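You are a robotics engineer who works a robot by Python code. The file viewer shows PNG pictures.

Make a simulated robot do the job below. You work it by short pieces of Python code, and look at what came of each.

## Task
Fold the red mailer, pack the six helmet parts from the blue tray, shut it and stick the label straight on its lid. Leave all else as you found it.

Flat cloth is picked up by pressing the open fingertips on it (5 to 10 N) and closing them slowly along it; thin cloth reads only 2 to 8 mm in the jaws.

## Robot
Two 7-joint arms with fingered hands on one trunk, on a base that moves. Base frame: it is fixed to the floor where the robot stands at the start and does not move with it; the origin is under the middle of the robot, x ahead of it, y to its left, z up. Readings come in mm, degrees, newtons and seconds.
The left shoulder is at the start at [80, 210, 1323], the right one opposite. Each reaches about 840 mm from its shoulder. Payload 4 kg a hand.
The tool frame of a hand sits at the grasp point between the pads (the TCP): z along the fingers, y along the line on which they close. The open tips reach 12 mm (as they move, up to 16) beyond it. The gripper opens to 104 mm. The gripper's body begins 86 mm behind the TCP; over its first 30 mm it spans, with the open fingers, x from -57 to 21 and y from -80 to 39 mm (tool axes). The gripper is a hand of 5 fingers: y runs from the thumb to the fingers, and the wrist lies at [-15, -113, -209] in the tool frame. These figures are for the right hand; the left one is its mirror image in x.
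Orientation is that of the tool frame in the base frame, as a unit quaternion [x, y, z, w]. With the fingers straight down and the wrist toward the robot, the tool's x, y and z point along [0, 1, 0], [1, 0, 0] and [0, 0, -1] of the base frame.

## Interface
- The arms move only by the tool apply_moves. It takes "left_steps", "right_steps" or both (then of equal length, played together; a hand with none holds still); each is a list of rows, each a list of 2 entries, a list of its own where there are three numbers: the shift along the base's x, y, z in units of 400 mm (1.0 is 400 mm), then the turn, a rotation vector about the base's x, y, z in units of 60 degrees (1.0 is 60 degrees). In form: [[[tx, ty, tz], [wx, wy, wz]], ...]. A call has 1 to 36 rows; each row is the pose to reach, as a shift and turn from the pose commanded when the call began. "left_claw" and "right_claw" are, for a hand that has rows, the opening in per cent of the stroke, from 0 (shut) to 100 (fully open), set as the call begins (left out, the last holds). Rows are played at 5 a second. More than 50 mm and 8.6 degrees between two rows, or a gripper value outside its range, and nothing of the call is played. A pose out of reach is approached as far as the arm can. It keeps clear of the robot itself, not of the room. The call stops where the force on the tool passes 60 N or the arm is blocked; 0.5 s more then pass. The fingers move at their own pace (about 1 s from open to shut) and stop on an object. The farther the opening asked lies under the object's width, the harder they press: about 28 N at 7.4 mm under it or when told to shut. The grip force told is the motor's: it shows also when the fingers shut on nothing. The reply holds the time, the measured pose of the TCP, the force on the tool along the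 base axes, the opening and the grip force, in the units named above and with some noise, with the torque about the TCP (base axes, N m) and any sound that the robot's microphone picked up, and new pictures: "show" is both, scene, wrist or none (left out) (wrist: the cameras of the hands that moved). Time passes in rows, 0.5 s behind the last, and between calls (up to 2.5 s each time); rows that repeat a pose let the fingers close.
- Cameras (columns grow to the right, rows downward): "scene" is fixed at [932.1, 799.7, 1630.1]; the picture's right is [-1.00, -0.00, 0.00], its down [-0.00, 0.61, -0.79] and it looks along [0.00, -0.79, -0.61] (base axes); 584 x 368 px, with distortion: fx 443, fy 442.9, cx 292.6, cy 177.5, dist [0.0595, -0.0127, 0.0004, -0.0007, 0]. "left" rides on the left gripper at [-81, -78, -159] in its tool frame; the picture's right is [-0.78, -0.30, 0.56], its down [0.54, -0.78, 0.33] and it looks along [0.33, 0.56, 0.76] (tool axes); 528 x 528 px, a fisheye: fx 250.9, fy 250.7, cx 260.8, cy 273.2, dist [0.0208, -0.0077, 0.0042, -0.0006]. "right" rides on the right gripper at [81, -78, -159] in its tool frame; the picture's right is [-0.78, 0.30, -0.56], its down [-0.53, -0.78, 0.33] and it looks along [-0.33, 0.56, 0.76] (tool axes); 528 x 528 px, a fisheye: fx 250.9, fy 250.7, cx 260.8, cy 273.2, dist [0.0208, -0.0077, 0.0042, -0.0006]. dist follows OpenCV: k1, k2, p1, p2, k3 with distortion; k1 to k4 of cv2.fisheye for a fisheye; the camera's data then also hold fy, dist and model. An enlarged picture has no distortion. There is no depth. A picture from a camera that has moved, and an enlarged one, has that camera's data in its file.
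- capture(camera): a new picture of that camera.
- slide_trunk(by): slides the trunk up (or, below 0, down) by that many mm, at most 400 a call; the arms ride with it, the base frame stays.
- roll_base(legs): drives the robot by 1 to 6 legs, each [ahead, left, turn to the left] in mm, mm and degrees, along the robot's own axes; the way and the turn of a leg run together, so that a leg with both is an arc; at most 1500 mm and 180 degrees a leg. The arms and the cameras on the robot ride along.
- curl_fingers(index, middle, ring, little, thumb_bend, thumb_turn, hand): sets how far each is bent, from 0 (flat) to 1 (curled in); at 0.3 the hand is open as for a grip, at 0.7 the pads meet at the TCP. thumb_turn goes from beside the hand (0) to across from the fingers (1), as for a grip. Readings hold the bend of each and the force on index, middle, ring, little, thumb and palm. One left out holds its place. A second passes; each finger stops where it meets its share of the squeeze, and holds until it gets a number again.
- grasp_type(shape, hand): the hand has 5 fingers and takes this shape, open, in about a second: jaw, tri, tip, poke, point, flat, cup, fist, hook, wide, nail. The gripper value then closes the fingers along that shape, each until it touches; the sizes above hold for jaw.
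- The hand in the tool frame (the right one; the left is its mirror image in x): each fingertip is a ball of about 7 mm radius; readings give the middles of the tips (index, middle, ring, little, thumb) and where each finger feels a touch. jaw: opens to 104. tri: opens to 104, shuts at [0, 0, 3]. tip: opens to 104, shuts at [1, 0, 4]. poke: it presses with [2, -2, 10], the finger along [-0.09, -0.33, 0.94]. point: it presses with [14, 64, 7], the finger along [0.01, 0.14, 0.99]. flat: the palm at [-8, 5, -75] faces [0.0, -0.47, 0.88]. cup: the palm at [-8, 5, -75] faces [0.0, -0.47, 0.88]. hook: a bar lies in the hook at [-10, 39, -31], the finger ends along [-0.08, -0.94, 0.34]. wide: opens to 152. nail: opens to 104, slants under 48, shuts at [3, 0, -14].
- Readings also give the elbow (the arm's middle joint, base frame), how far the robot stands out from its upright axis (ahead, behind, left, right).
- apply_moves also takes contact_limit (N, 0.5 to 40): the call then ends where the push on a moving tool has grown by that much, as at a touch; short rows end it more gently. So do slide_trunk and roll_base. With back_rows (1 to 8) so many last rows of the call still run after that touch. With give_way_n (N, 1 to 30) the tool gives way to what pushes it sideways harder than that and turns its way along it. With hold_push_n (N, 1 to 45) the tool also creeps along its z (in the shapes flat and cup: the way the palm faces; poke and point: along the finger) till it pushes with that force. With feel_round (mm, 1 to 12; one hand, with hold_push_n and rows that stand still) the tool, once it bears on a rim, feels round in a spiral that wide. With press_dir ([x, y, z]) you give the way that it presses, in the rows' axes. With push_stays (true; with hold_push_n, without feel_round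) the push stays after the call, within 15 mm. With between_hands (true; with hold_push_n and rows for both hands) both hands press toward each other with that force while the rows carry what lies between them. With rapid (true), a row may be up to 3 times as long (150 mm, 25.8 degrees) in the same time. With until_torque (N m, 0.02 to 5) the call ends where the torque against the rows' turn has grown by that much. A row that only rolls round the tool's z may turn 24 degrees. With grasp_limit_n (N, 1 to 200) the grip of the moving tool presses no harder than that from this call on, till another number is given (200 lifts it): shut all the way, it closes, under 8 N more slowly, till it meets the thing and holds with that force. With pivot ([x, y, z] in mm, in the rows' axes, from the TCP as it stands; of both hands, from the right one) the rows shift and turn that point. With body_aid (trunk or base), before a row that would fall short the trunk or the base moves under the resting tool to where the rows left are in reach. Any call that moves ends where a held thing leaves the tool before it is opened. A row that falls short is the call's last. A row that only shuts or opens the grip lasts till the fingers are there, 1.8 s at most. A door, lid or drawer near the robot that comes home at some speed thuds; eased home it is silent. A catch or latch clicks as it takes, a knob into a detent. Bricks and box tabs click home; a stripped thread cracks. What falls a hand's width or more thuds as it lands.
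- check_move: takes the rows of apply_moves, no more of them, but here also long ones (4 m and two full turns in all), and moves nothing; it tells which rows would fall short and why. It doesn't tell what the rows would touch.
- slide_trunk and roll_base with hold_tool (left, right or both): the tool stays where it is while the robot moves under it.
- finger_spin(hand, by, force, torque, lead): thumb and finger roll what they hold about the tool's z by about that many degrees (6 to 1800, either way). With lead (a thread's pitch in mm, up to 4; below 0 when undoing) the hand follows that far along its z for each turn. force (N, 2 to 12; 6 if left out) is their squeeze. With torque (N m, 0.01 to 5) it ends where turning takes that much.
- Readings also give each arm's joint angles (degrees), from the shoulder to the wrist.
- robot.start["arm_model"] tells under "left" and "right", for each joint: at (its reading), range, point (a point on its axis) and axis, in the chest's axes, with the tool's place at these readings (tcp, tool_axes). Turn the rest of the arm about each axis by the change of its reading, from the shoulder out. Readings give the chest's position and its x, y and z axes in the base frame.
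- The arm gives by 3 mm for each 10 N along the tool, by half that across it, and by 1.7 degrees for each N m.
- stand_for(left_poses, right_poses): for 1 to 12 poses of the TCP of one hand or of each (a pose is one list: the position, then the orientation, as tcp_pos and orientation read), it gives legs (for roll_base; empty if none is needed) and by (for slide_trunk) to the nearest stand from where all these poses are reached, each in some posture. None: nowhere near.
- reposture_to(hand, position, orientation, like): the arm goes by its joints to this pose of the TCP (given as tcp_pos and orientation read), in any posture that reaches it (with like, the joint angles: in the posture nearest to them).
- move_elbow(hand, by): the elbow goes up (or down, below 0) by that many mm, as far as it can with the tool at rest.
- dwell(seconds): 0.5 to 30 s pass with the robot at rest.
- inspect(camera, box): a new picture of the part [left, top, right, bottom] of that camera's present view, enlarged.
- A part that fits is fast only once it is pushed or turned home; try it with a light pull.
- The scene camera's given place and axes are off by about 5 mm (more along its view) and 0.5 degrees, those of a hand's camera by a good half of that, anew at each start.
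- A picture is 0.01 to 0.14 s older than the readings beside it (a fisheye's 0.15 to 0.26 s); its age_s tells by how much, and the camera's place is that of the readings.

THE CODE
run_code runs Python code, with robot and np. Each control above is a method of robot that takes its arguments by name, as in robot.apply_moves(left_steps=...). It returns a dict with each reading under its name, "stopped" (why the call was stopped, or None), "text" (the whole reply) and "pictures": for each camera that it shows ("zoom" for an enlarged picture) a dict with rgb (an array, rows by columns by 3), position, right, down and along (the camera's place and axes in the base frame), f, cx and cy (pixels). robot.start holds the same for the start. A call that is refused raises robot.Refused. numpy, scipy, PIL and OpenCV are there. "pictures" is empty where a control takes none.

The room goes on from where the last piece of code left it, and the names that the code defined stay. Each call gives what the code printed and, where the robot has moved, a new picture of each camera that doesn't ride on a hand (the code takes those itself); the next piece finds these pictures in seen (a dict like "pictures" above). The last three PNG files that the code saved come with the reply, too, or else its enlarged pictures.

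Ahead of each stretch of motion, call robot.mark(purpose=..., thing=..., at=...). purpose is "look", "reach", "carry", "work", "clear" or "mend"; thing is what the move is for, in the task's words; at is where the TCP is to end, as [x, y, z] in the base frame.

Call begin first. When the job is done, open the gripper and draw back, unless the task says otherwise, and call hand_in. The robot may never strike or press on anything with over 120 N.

Request:
begin()

```text
The code runs in /workdir/runs/start0.
time: 0.0
left_tcp_pos: [492.6, 41.2, 1069.1]
left_orientation: [0.707, 0.707, -0.001, -0.001]
left_ft_force: [0.2, 1.2, 0.0]
left_wrist_torque: [0.01, -0.01, 0.01]
left_finger_gap: 103.8
left_grasp_force: 0.0
left_shape: jaw
left_bend: [0.3, 0.3, 0.3, 0.3, 0.3, 0.97]
left_finger forces: [0.0, 0.0, 0.1, 0.0, 0.0, 0.1]
left_fingertips: [[-6.8, 58.0, 3.3], [11.5, 59.4, 4.7], [27.9, 60.4, 0.0], [43.2, 57.0, -19.0], [-0.6, -59.0, 1.3]]
left_joint angles: [-19.4, 30.8, -9.8, 104.5, -12.4, -101.6, 23.2]
left_elbow: [208.8, 165.8, 1059.3]
right_tcp_pos: [316.8, -290.9, 1069.7]
right_orientation: [0.707, 0.707, -0.001, -0.001]
right_ft_force: [0.2, -0.2, -0.3]
right_wrist_torque: [0.01, 0.01, 0.02]
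right_finger_gap: 103.7
right_grasp_force: 0.1
right_shape: jaw
right_bend: [0.3, 0.3, 0.3, 0.3, 0.3, 0.97]
right_finger forces: [0.0, 0.0, 0.1, 0.0, 0.0, 0.0]
right_fingertips: [[5.8, 57.8, 3.8], [-10.9, 59.1, 3.4], [-28.1, 59.6, 0.5], [-42.9, 57.2, -18.9], [-0.3, -59.1, 2.3]]
right_joint angles: [15.7, 3.8, 22.7, 141.8, 22.6, -113.3, -23.7]
right_elbow: [82.7, -203.1, 1023.4]
trunk travel left (down, up): [-698.0, 142.0]
robot x, y, heading: [3.2, -1.7, 0.2]
stands out: [568.0, 270.0, 292.0, 352.0]
chest position: [2.4, -0.8, 1323.1]
chest axes: [[1.0, 0.0, -0.0018], [0.0, 1.0, 0.0005], [0.0018, -0.0005, 1.0]]
at 0 s; pictures: scene
```

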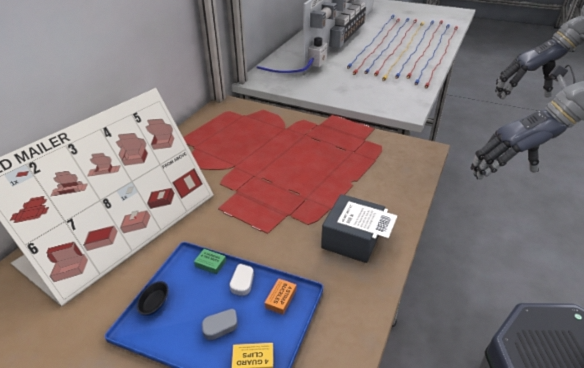

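```python
import numpy as np, json
from PIL import Image
print(robot.start.keys())
print(robot.start['arm_model'])
for k,v in robot.start['pictures'].items():
    print(k,{a:b for a,b in v.items() if a!='rgb'})
r=robot.inspect(camera='scene',box=[0,80,220,310])
z=r['pictures']['zoom']
print(z['rgb'].shape,{a:b for a,b in z.items() if a!='rgb'})
Image.fromarray(z['rgb']).save('board.png')
r=robot.inspect(camera='scene',box=[175,95,405,245])
Image.fromarray(r['pictures']['zoom']['rgb']).save('blank.png')
r=robot.inspect(camera='scene',box=[95,190,405,368])
Image.fromarray(r['pictures']['zoom']['rgb']).save('tray.png')
```

```text
dict_keys(['stopped', 'text', 'time', 'left_tcp_pos', 'left_orientation', 'left_ft_force', 'left_wrist_torque', 'left_finger_gap', 'left_grasp_force', 'left_shape', 'left_bend', 'left_finger forces', 'left_fingertips', 'left_joint angles', 'left_elbow', 'right_tcp_pos', 'right_orientation', 'right_ft_force', 'right_wrist_torque', 'right_finger_gap', 'right_grasp_force', 'right_shape', 'right_bend', 'right_finger forces', 'right_fingertips', 'right_joint angles', 'right_elbow', 'trunk travel left (down, up)', 'robot x, y, heading', 'stands out', 'chest position', 'chest axes', 'pictures', 'arm_model'])
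{'left': {'at': [-19.41, 30.81, -9.83, 104.47, -12.39, -101.64, 23.18], 'range': [[-107.0, 107.0], [-66.0, 124.0], [-147.0, 147.0], [2.0, 147.0], [-164.0, 164.0], [-115.0, 115.0], [-172.0, 172.0]], 'point': [[77.5, 210.8, 70.1], [77.6, 210.7, 0.1], [121.2, 195.4, -77.1], [208.2, 168.4, -267.4], [252.3, 136.9, -185.6], [373.9, 58.3, -41.9], [416.1, 58.2, -97.7]], 'axis': [[-0.0018, 0.0005, 1.0], [-0.3323, -0.9432, -0.0001], [-0.4846, 0.1707, 0.8579], [-0.4655, -0.8807, -0.0878], [-0.5959, 0.3852, -0.7046], [-0.3143, -0.9193, -0.2368], [-0.6036, 0.0009, 0.7973]], 'slides': [False, False, False, False, False, False, False], 'tcp': [487.8, 43.1, -250.9], 'tool_axes': [[0.0005, 1.0, -0.0008], [1.0, -0.0005, 0.0022], [0.0022, -0.0008, -1.0]]}, 'right': {'at': [15.66, 3.78, 22.69, 141.85, 22.58, -113.26, -23.7], 'range': [[-107.0, 107.0], [-66.0, 124.0], [-147.0, 147.0], [2.0, 147.0], [-164.0, 164.0], [-115.0, 115.0], [-172.0, 172.0]], 'point': [[77.5, -209.2, 70.4], [77.6, -209.3, 0.4], [83.5, -210.9, -89.4], [81.5, -202.4, -300.2], [109.9, -227.8, -209.8], [198.0, -303.0, -41.9], [240.2, -303.0, -97.7]], 'axis': [[0.0018, -0.0005, -1.0], [-0.27, -0.9629, 0.0], [0.0652, -0.0183, -0.9977], [-0.6197, -0.7844, -0.0261], [0.4318, -0.3686, 0.8232], [-0.3206, -0.9158, -0.2419], [0.604, -0.001, -0.797]], 'slides': [False, False, False, False, False, False, False], 'tcp': [312.0, -288.2, -250.8], 'tool_axes': [[0.0003, 1.0, -0.001], [1.0, -0.0003, 0.0028], [0.0028, -0.001, -1.0]]}}
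scene {'position': array([ 932.1,  799.7, 1630.1]), 'right': array([-1.    , -0.0027,  0.    ]), 'down': array([-0.0017,  0.6108, -0.7918]), 'along': array([ 0.0021, -0.7918, -0.6108]), 'f': 443.0, 'cx': 292.6, 'cy': 177.5, 'fy': 442.9, 'dist': array([ 0.0595, -0.0127,  0.0004, -0.0007,  0.    ]), 'model': 'radial', 'age_s': 0.027}
right {'position': array([ 237.2, -208.6, 1228.9]), 'right': array([ 0.2964, -0.7751,  0.5578]), 'down': array([-0.7774, -0.5352, -0.3305]), 'along': array([ 0.5548, -0.3357, -0.7613]), 'f': 250.9, 'cx': 260.8, 'cy': 273.2, 'fy': 250.7, 'dist': array([ 0.0208, -0.0077,  0.0042, -0.0006]), 'model': 'fisheye', 'age_s': 0.203}
left {'position': array([ 412.6,  -40.2, 1227.5]), 'right': array([-0.2967, -0.7757, -0.557 ]), 'down': array([-0.7772,  0.535 , -0.3311]), 'along': array([ 0.5549,  0.3347, -0.7616]), 'f': 250.9, 'cx': 260.8, 'cy': 273.2, 'fy': 250.7, 'dist': array([ 0.0208, -0.0077,  0.0042, -0.0006]), 'model': 'fisheye', 'age_s': 0.221}
(372, 584, 3) {'position': array([ 932.1,  799.7, 1630.1]), 'right': array([-1.    , -0.0027,  0.    ]), 'down': array([-0.0017,  0.6108, -0.7918]), 'along': array([ 0.0021, -0.7918, -0.6108]), 'f': 721.1, 'cx': 485.6, 'cy': 158.0, 'age_s': 0.027}
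at 0 s; pictures: board.png, blank.png, tray.png
```

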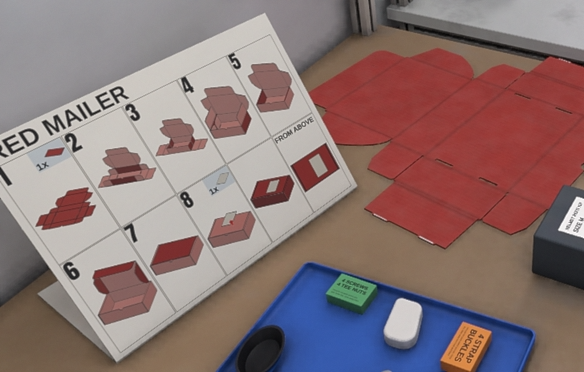

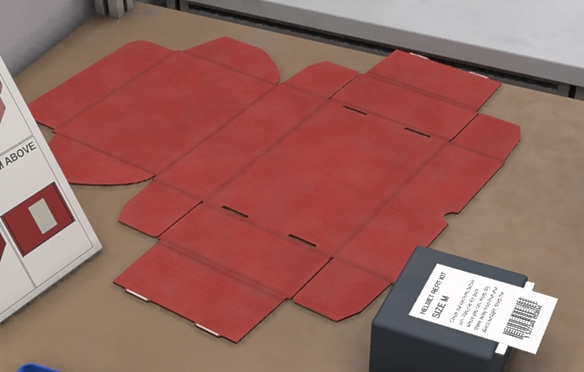

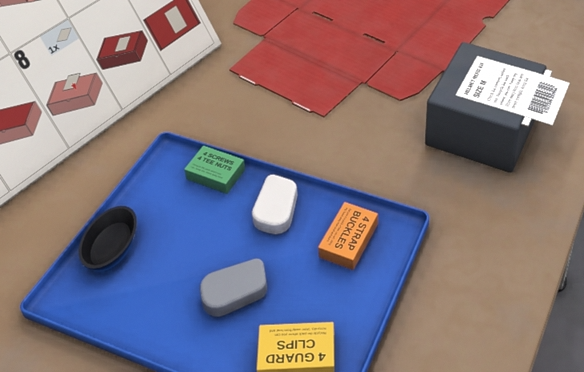

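```python
def zoom(cam,box,name=None):
    z=robot.inspect(camera=cam,box=box)['pictures']['zoom']
    if name: Image.fromarray(z['rgb']).save(name)
    return z
a=zoom('scene',[0,125,110,235]); b=zoom('scene',[80,95,190,205]); c=zoom('scene',[20,195,130,305]); d=zoom('scene',[105,150,215,260])
print(a['rgb'].shape)
im=np.vstack([np.hstack([a['rgb'],b['rgb']]),np.hstack([c['rgb'],d['rgb']])])
Image.fromarray(im).save('steps.png')
L=robot.capture(camera='left')['pictures']['left']; R=robot.capture(camera='right')['pictures']['right']
Image.fromarray(L['rgb']).resize((1056,1056),Image.LANCZOS).save('L.png');Image.fromarray(R['rgb']).resize((1056,1056),Image.LANCZOS).save('R.png')
```

```text
(372, 584, 3)
at 0 s; pictures: steps.png, L.png, R.png
```

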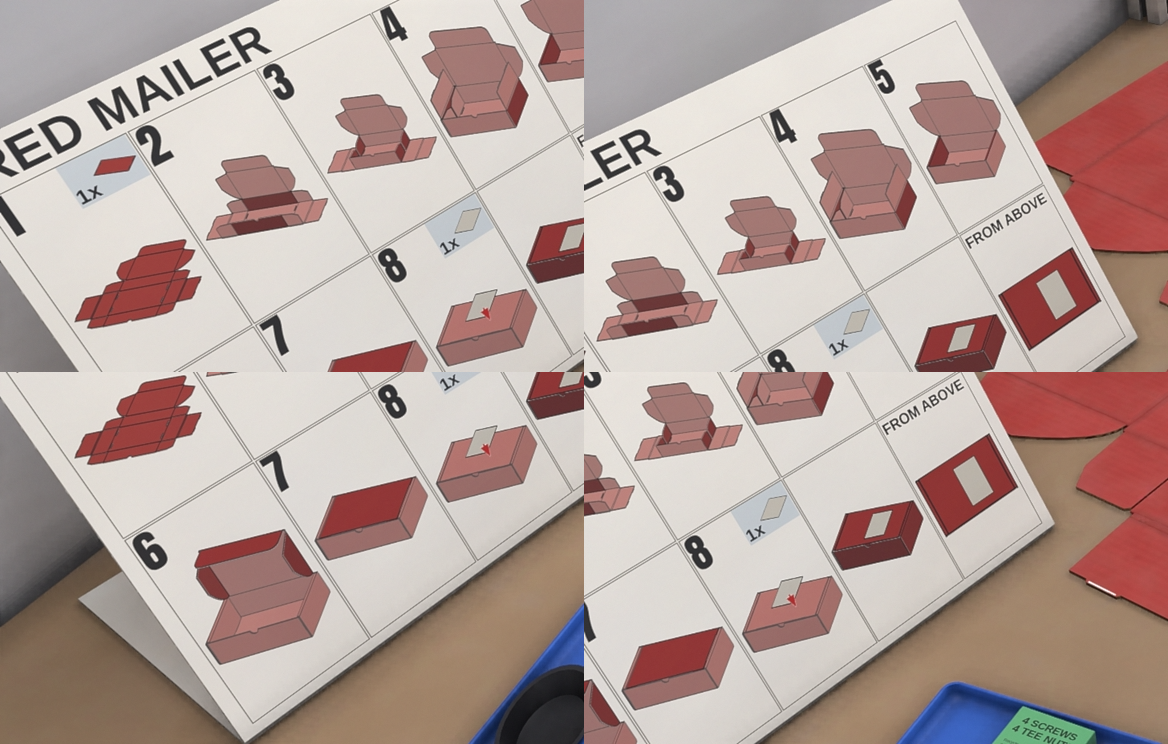

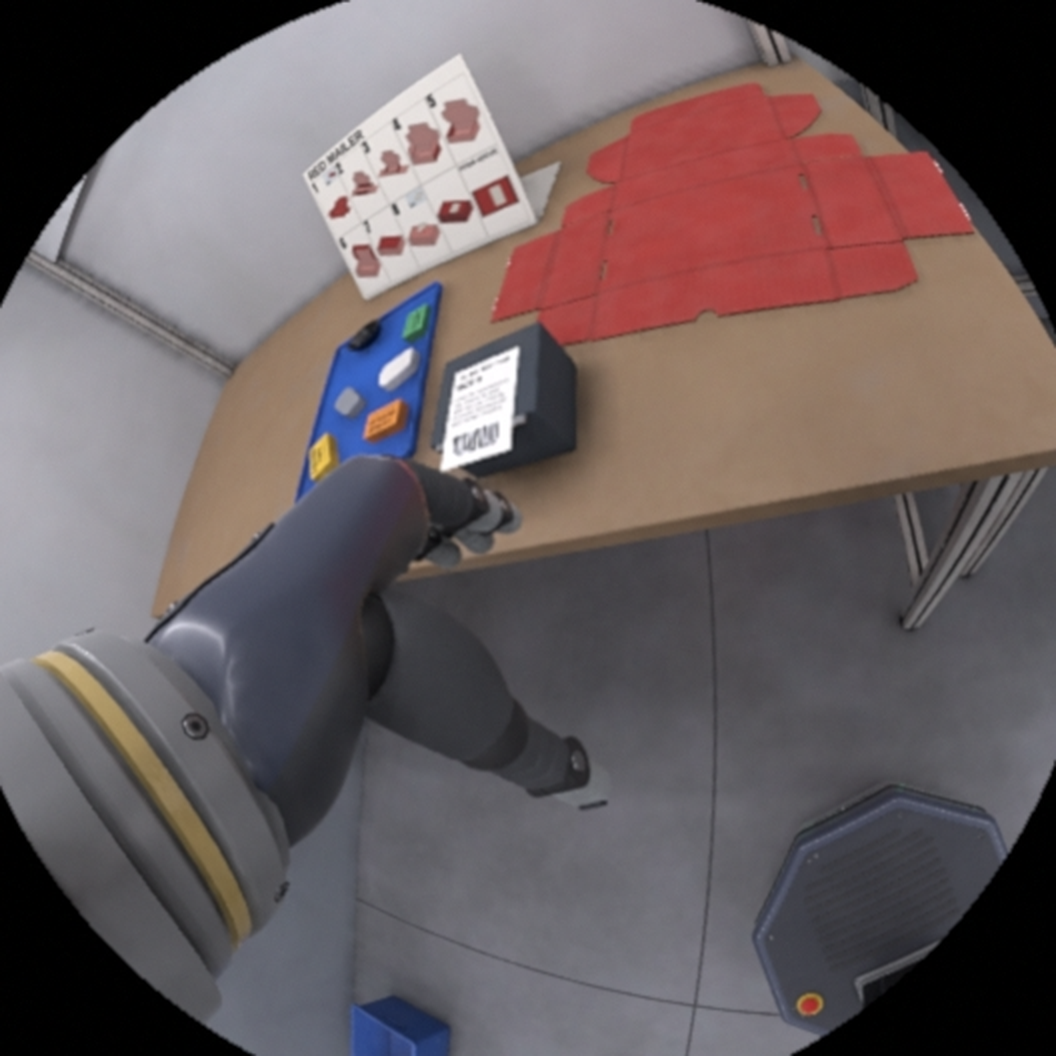

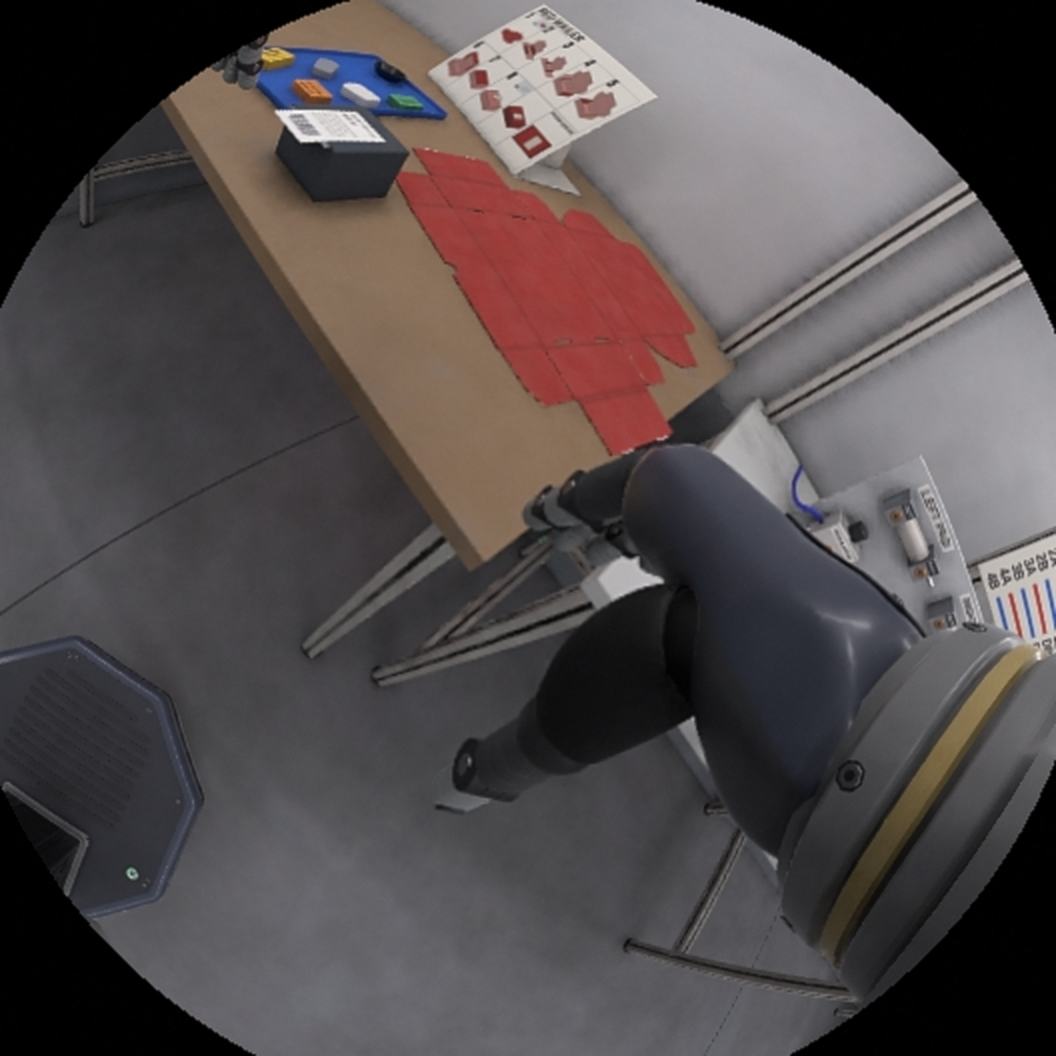

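```python
import cv2
from scipy.spatial.transform import Rotation as Rot
from scipy.optimize import least_squares
def ray(c,u,v):
    fx=c['f']; fy=c.get('fy',fx)
    m=c.get('model')
    K=np.array([[fx,0,c['cx']],[0,fy,c['cy']],[0,0,1.]])
    if m=='fisheye':
        xd=(u-c['cx'])/fx; yd=(v-c['cy'])/fy
        rd=np.hypot(xd,yd); k=c['dist']; th=rd
        for i in range(20):
            th=rd/(1+k[0]*th**2+k[1]*th**4+k[2]*th**6+k[3]*th**8)
        s=np.sin(th)/max(rd,1e-9)
        d=xd*s*c['right']+yd*s*c['down']+np.cos(th)*c['along']
    elif m=='radial':
        p=cv2.undistortPoints(np.array([[[u,v]]],float),K,np.array(c['dist'],float))[0,0]
        d=p[0]*c['right']+p[1]*c['down']+c['along']
    else:
        d=(u-c['cx'])/fx*c['right']+(v-c['cy'])/fy*c['down']+c['along']
    return np.array(c['position'],float),d/np.linalg.norm(d)
def proj(c,P):
    P=np.atleast_2d(np.array(P,float))-c['position']
    x=P@c['right'];y=P@c['down'];z=P@c['along']
    fx=c['f']; fy=c.get('fy',fx); m=c.get('model')
    if m=='fisheye':
        r=np.hypot(x,y); th=np.arctan2(r,z); k=c['dist']
        td=th*(1+k[0]*th**2+k[1]*th**4+k[2]*th**6+k[3]*th**8)
        a=x/np.maximum(r,1e-9)*td; b=y/np.maximum(r,1e-9)*td
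    elif m=='radial':
        a=x/z;b=y/z;r2=a*a+b*b;k=c['dist']
        rad=1+k[0]*r2+k[1]*r2**2+k[4]*r2**3
        a,b=a*rad+2*k[2]*a*b+k[3]*(r2+2*a*a), b*rad+k[2]*(r2+2*b*b)+2*k[3]*a*b
    else:
        a=x/z;b=y/z
    return np.stack([a*fx+c['cx'],b*fy+c['cy']],1)
def onz(c,u,v,z):
    o,d=ray(c,u,v); return o+d*(z-o[2])/d[2]
def tri(*obs):
    A=np.zeros((3,3));b=np.zeros(3);rs=[]
    for c,u,v in obs:
        o,d=ray(c,u,v);M=np.eye(3)-np.outer(d,d);A+=M;b+=M@o;rs.append((o,M))
    p=np.linalg.solve(A,b)
    return p,[round(float(np.linalg.norm(M@(p-o))),1) for o,M in rs]
S0=robot.capture(camera='scene')['pictures']['scene']; L0=L;R0=R
np.set_printoptions(precision=1,suppress=True,linewidth=160)
# rough
for s,l,r in [((218,209),(515/2,248/2),(487/2,162/2)),((268,232.5),(492/2,321/2),(415/2,148/2)),((375,127),(972/2,232/2),(612/2,455/2)),((332,115),(932/2,152/2),(672/2,435/2))]:
    print(tri((S0,*s),(L0,*l),(R0,*r)))
zl=zoom('left',[235,30,500,190],'zl.png'); zr=zoom('right',[185,60,365,240],'zr.png')
for z in (zl,zr): print(z['rgb'].shape,{a:b for a,b in z.items() if a!='rgb'})
```

```text
(array([1123.4,  -44.4,  880.1]), [2.0, 4.6, 4.1])
(array([993. ,  41.1, 881.9]), [2.2, 4.3, 4.1])
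(array([ 669.4, -426.8,  885.7]), [3.2, 3.5, 1.1])
(array([ 799.2, -522.3,  879.7]), [2.9, 7.1, 5.1])
(528, 528, 3) {'position': array([ 412.6,  -40.2, 1227.5]), 'right': array([-0.3, -0.8, -0.6]), 'down': array([-0.8,  0.5, -0.3]), 'along': array([ 0.6,  0.3, -0.8]), 'f': 230.1, 'cx': 34.4, 'cy': 493.2, 'age_s': 0.221}
(528, 528, 3) {'position': array([ 237.2, -208.6, 1228.9]), 'right': array([ 0.3, -0.8,  0.6]), 'down': array([-0.8, -0.5, -0.3]), 'along': array([ 0.6, -0.3, -0.8]), 'f': 489.6, 'cx': 220.2, 'cy': 593.1, 'age_s': 0.203}
at 0 s; pictures: zl.png, zr.png
```

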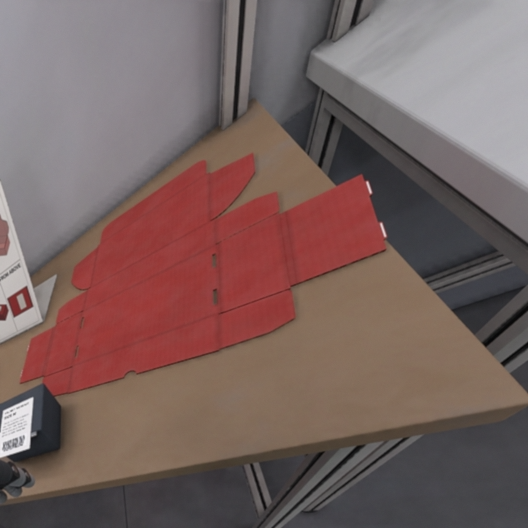

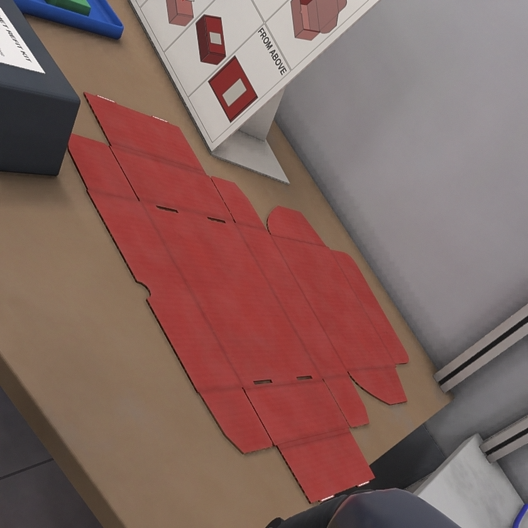

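```python
def ortho(cams,x0,x1,y0,y1,z,s=1.5):
    # image: up = +x, left = +y
    H=int((x1-x0)*s);W=int((y1-y0)*s)
    X=x1-(np.arange(H)+.5)/s; Y=y1-(np.arange(W)+.5)/s
    P=np.stack([np.repeat(X,W),np.tile(Y,H),np.full(H*W,z)],1)
    out=np.zeros((H,W,3),np.uint8)
    for c in cams:
        uv=proj(c,P).astype(np.float32); h,w=c['rgb'].shape[:2]
        ok=((uv[:,0]>1)&(uv[:,0]<w-2)&(uv[:,1]>1)&(uv[:,1]<h-2)&((P-c['position'])@c['along']>0)).reshape(H,W)
        im=cv2.remap(c['rgb'],uv[:,0].reshape(H,W),uv[:,1].reshape(H,W),cv2.INTER_CUBIC)
        out[ok]=im[ok]
    return out
def grid(im,x0,x1,y0,y1,s,step=50):
    im=im.copy()
    for x in np.arange(np.ceil(x0/step)*step,x1,step):
        r=int((x1-x)*s); cv2.line(im,(0,r),(12,r),(255,255,0),1); cv2.putText(im,str(int(x)),(14,r+4),0,0.4,(255,255,0),1)
        for y in np.arange(np.ceil(y0/step)*step,y1,step):
            c=int((y1-y)*s); cv2.drawMarker(im,(c,r),(0,255,255),cv2.MARKER_CROSS,5,1)
    for y in np.arange(np.ceil(y0/step)*step,y1,step):
        c=int((y1-y)*s); cv2.putText(im,str(int(y)),(c-14,12),0,0.4,(255,255,0),1)
    return im
def tiles(cam,x0,y0,x1,y1,w,h):
    out=[]
    for y in np.arange(y0,y1,h*0.85):
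        for x in np.arange(x0,x1,w*0.85):
            try: out.append(zoom(cam,[int(x),int(y),int(x+w),int(y+h)]))
            except robot.Refused as e: pass
    return out
TS=tiles('scene',170,95,400,250,100,63)
TL=tiles('left',230,30,480,180,88,88)
TR=tiles('right',185,60,350,220,88,88)
B=(560,1250,-620,130)
for n,T,c in (('oS',TS,S0),('oL',TL,L0),('oR',TR,R0)):
    Image.fromarray(grid(ortho([c]+T,*B,882,1.5),*B,1.5)).save(n+'.png')
```

```text
at 0 s; pictures: oS.png, oL.png, oR.png
```

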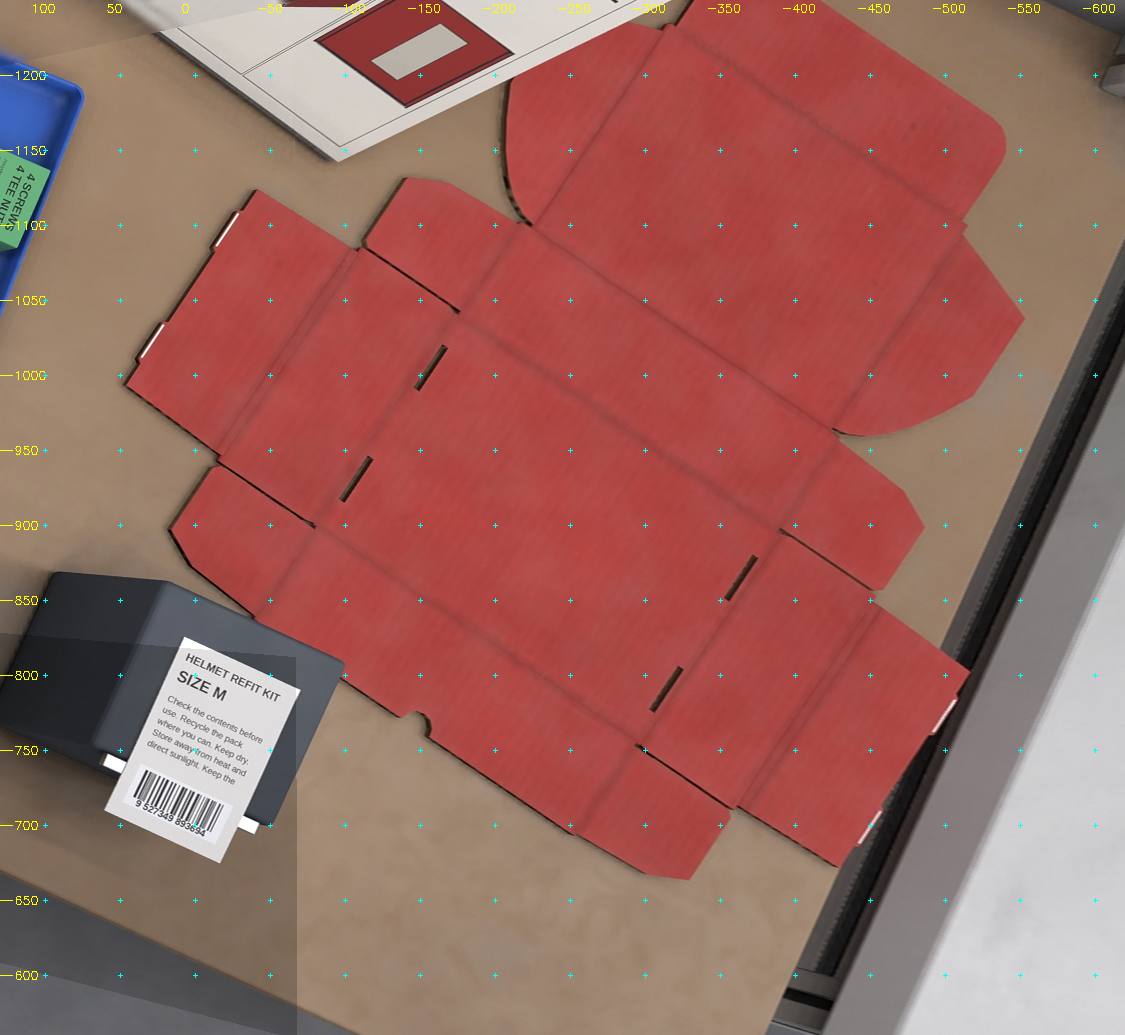

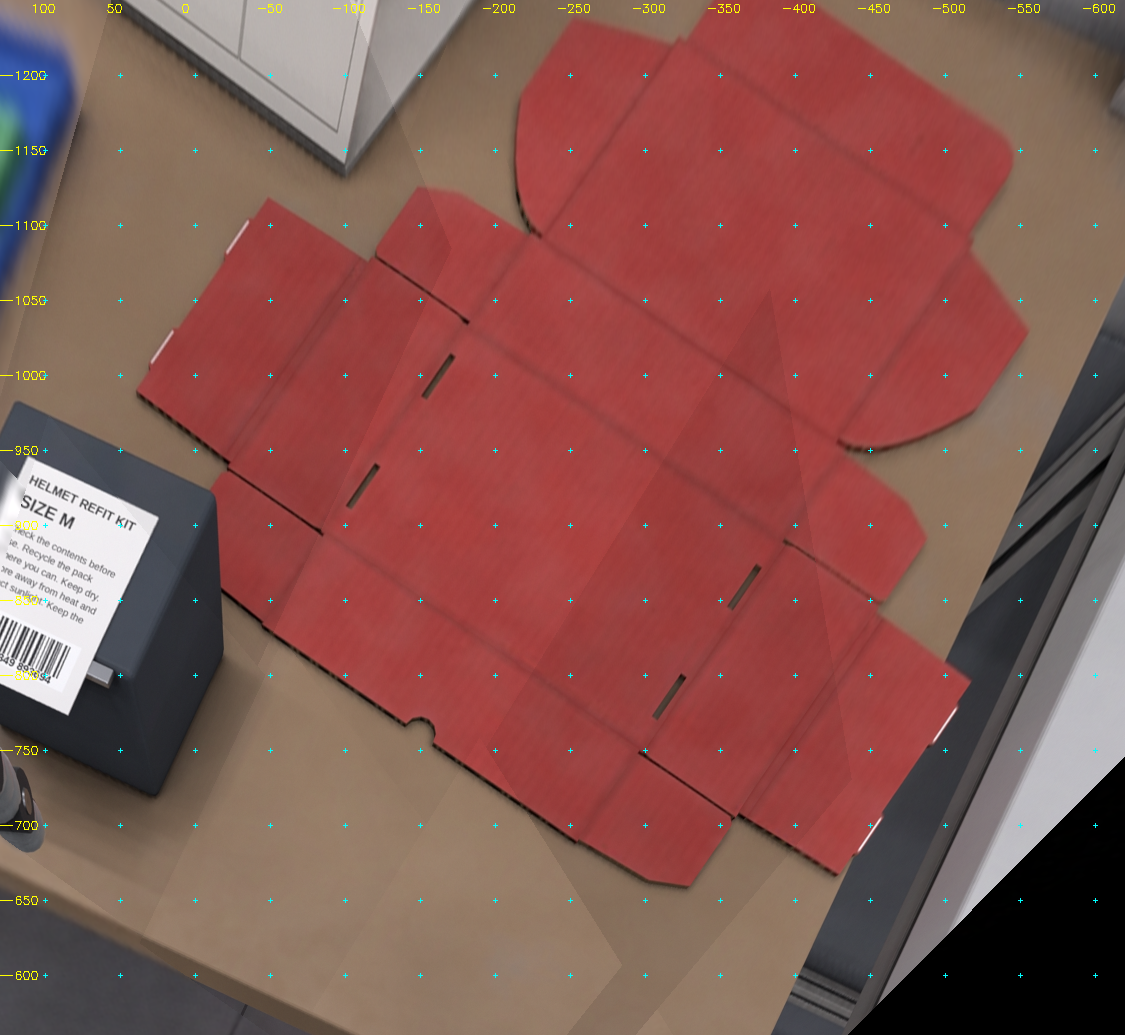

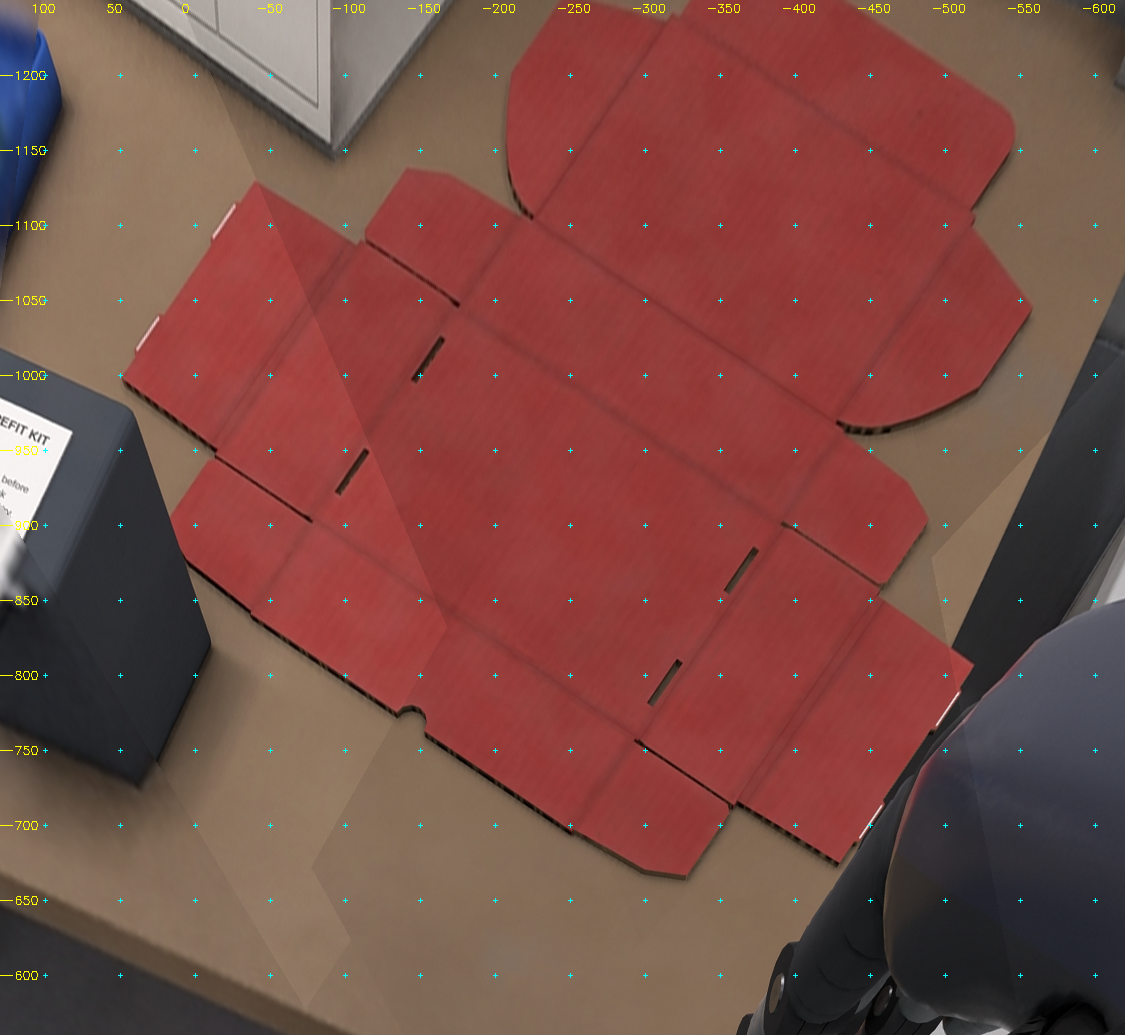

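```python
def frame(o,deg):
    a=np.radians(deg); T=np.eye(4); T[:2,:2]=[[np.cos(a),-np.sin(a)],[np.sin(a),np.cos(a)]]; T[:3,3]=o; return T
def tf(T,P):
    P=np.array(P,float); return P@T[:3,:3].T+T[:3,3]
def orthoF(cams,T,x0,x1,y0,y1,z=0,s=1.5,g=50):
    H=int((x1-x0)*s);W=int((y1-y0)*s)
    X=x1-(np.arange(H)+.5)/s; Y=y1-(np.arange(W)+.5)/s
    P=tf(T,np.stack([np.repeat(X,W),np.tile(Y,H),np.full(H*W,z)],1))
    out=np.zeros((H,W,3),np.uint8)
    for c in cams:
        uv=proj(c,P).astype(np.float32); h,w=c['rgb'].shape[:2]
        ok=((uv[:,0]>1)&(uv[:,0]<w-2)&(uv[:,1]>1)&(uv[:,1]<h-2))
        if c.get('model')!='fisheye': ok&=((P-c['position'])@c['along']>0)
        ok=ok.reshape(H,W)
        im=cv2.remap(c['rgb'],uv[:,0].reshape(H,W),uv[:,1].reshape(H,W),cv2.INTER_CUBIC)
        out[ok]=im[ok]
    return grid(out,x0,x1,y0,y1,s,g) if g else out
F0=frame([898,-236,882],-34.2)
Image.fromarray(orthoF([S0]+TS,F0,-220,450,-340,340,0,2)).save('a.png')
Image.fromarray(orthoF([R0]+TR,F0,-220,450,-340,340,0,2)).save('b.png')
TS2=tiles('scene',0,80,450,368,146,92)
Image.fromarray(orthoF([L0,S0]+TS2,frame([0,0,880],0),300,1600,-800,900,0,0.75,100)).save('c.png')
```

```text
at 0 s; pictures: a.png, b.png, c.png
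```

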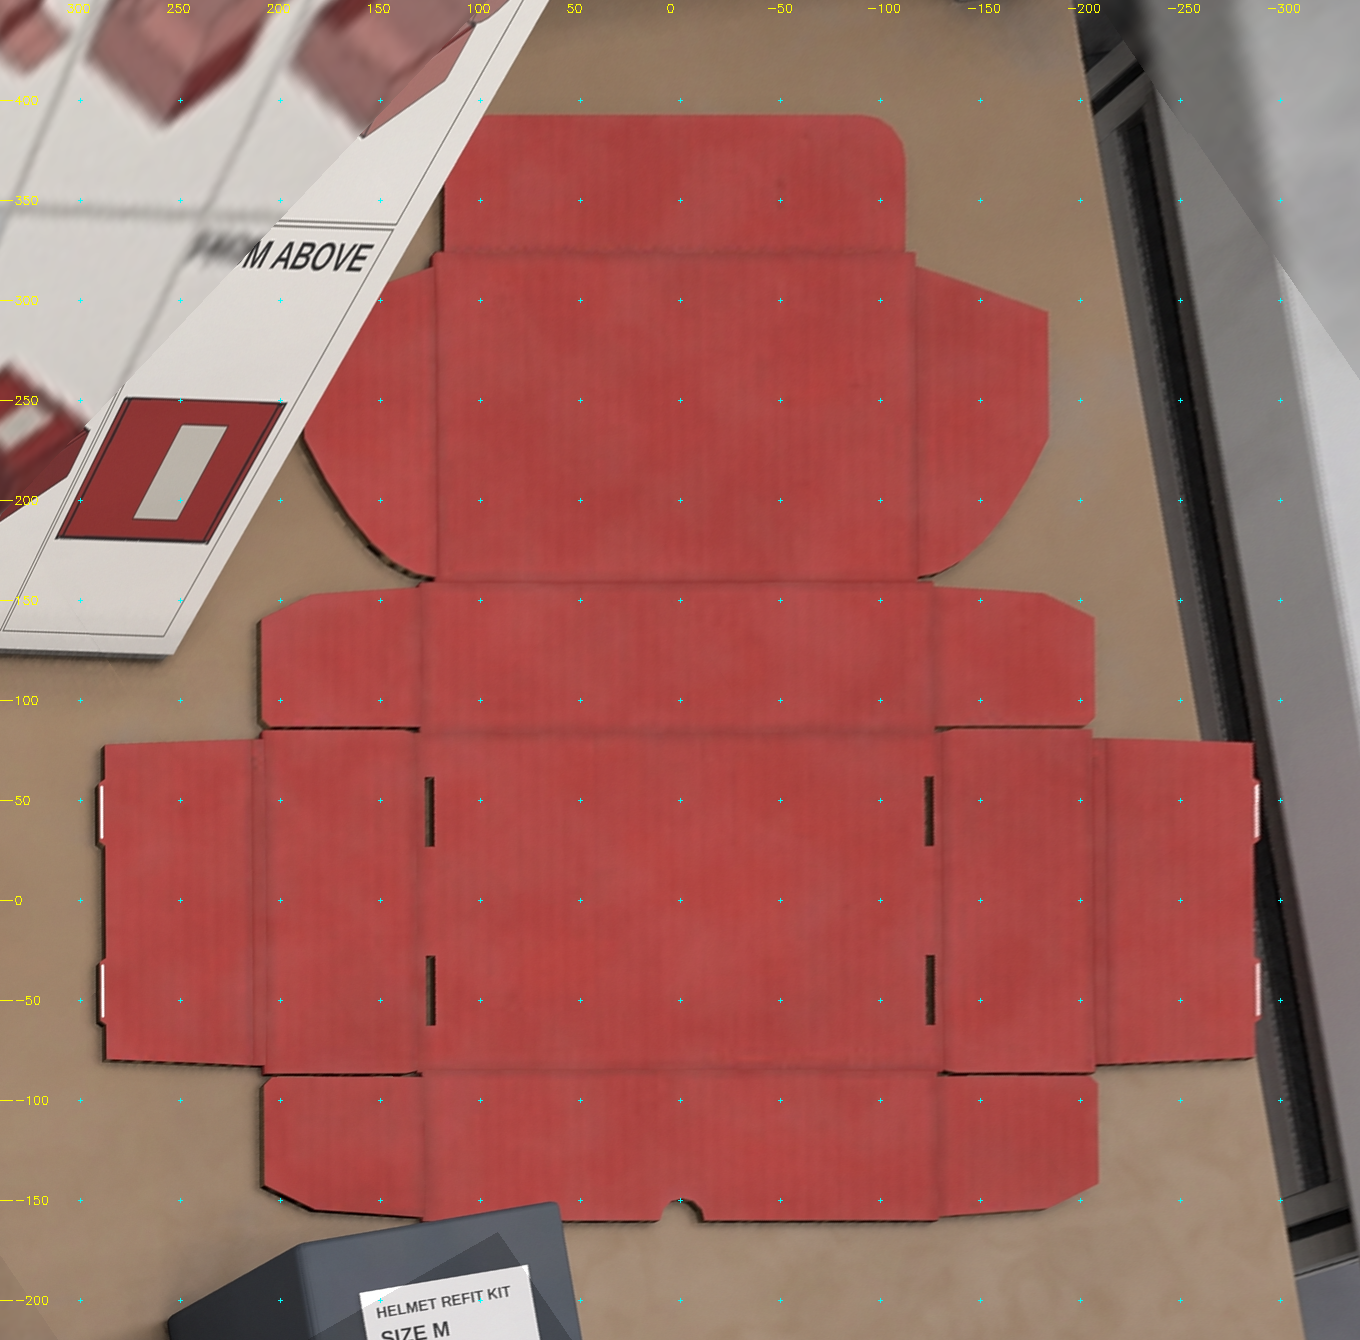

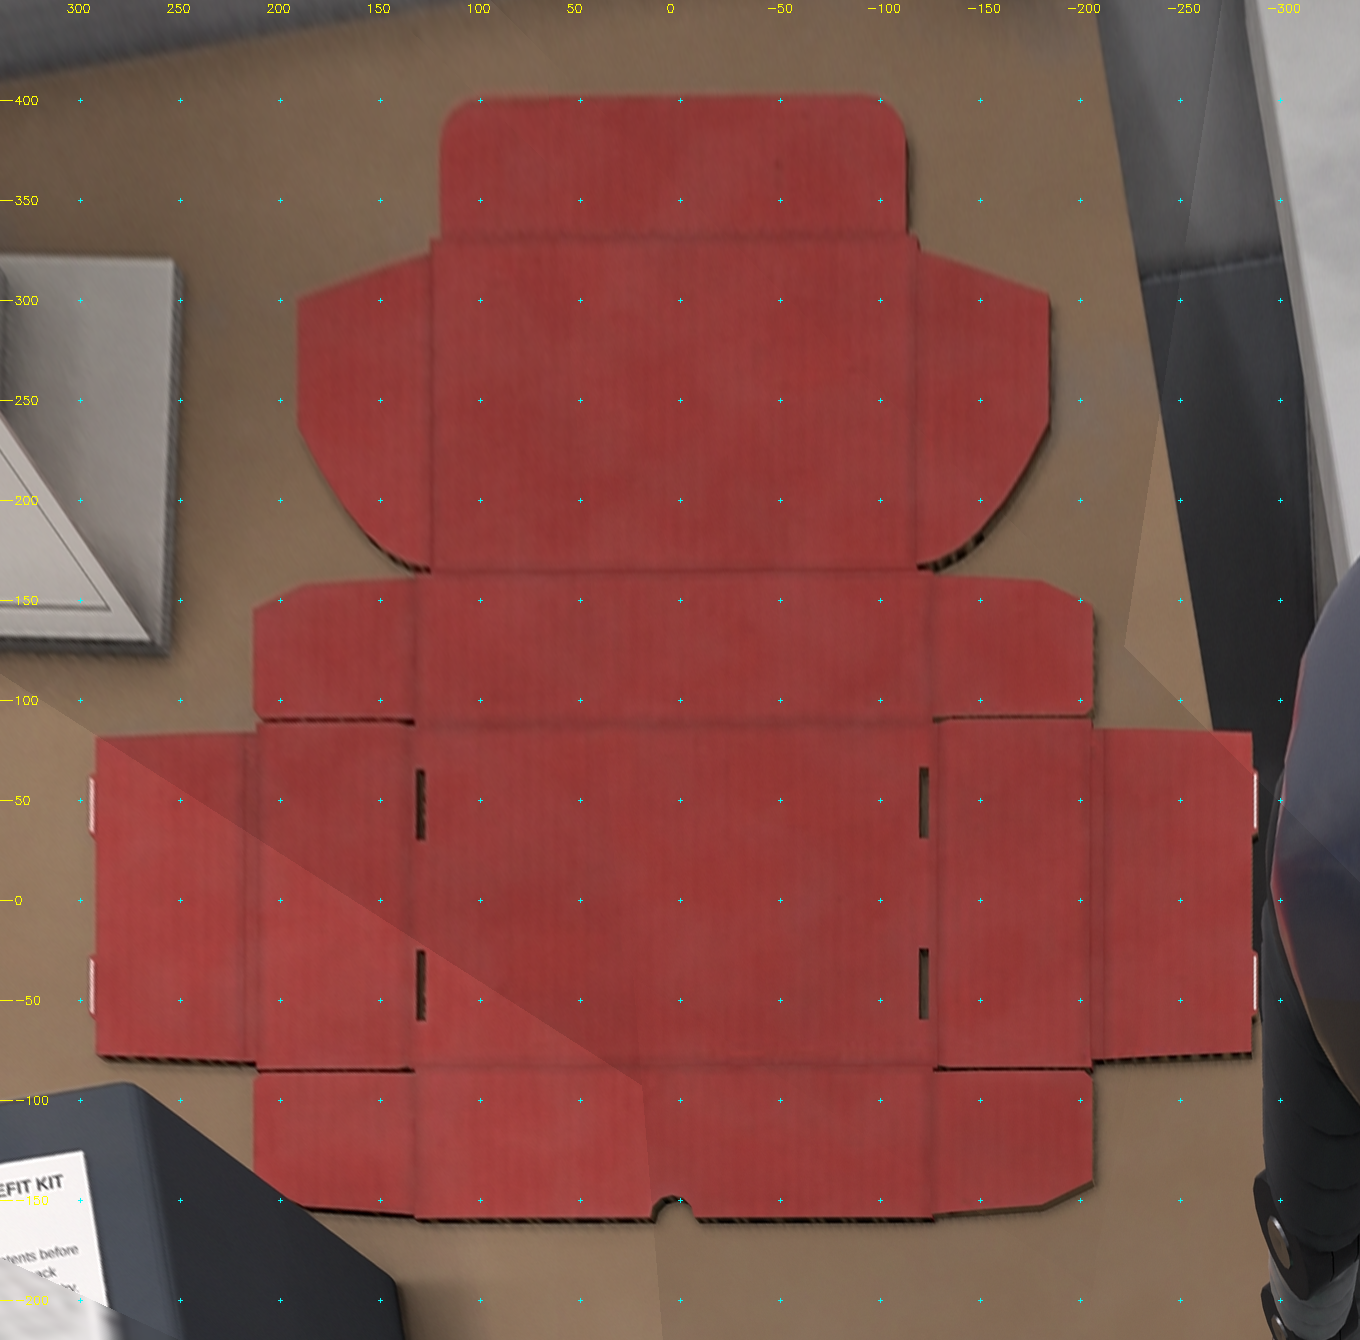

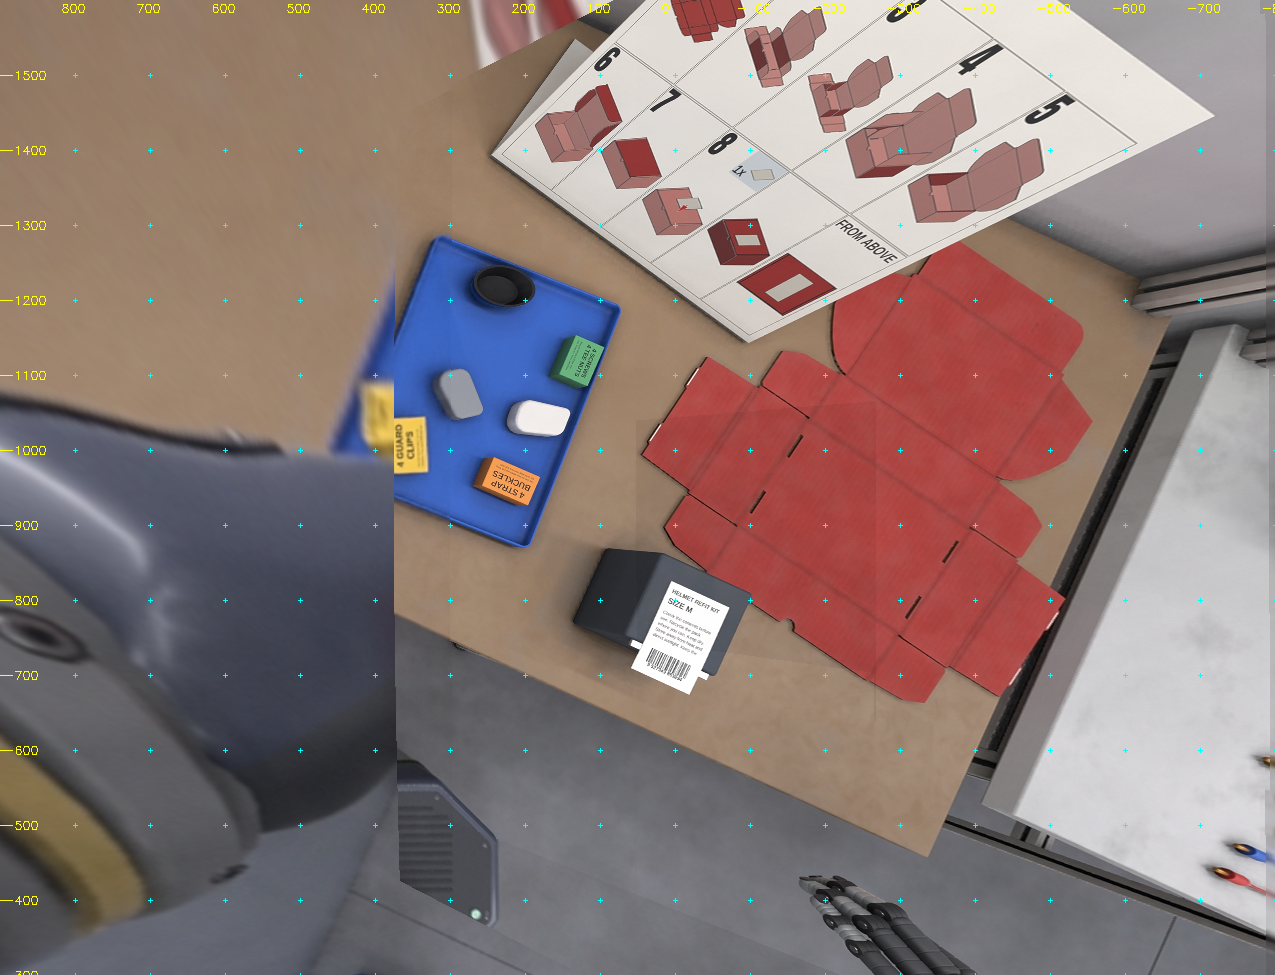

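```python
a=zoom('scene',[462,120,560,184]); b=zoom('scene',[487,40,584,104])
c=zoom('left',[240,345,328,433]); d=zoom('left',[190,215,278,303])
e=zoom('right',[95,0,165,70]); f=zoom('right',[200,345,288,433])
Image.fromarray(np.vstack([a['rgb'],b['rgb']])).resize((1168,1488),Image.LANCZOS).save('a.png')
Image.fromarray(np.vstack([np.hstack([c['rgb'],d['rgb']]),np.hstack([e['rgb'],f['rgb']])])).save('b.png')
```

```text
at 0 s; pictures: a.png, b.png
```

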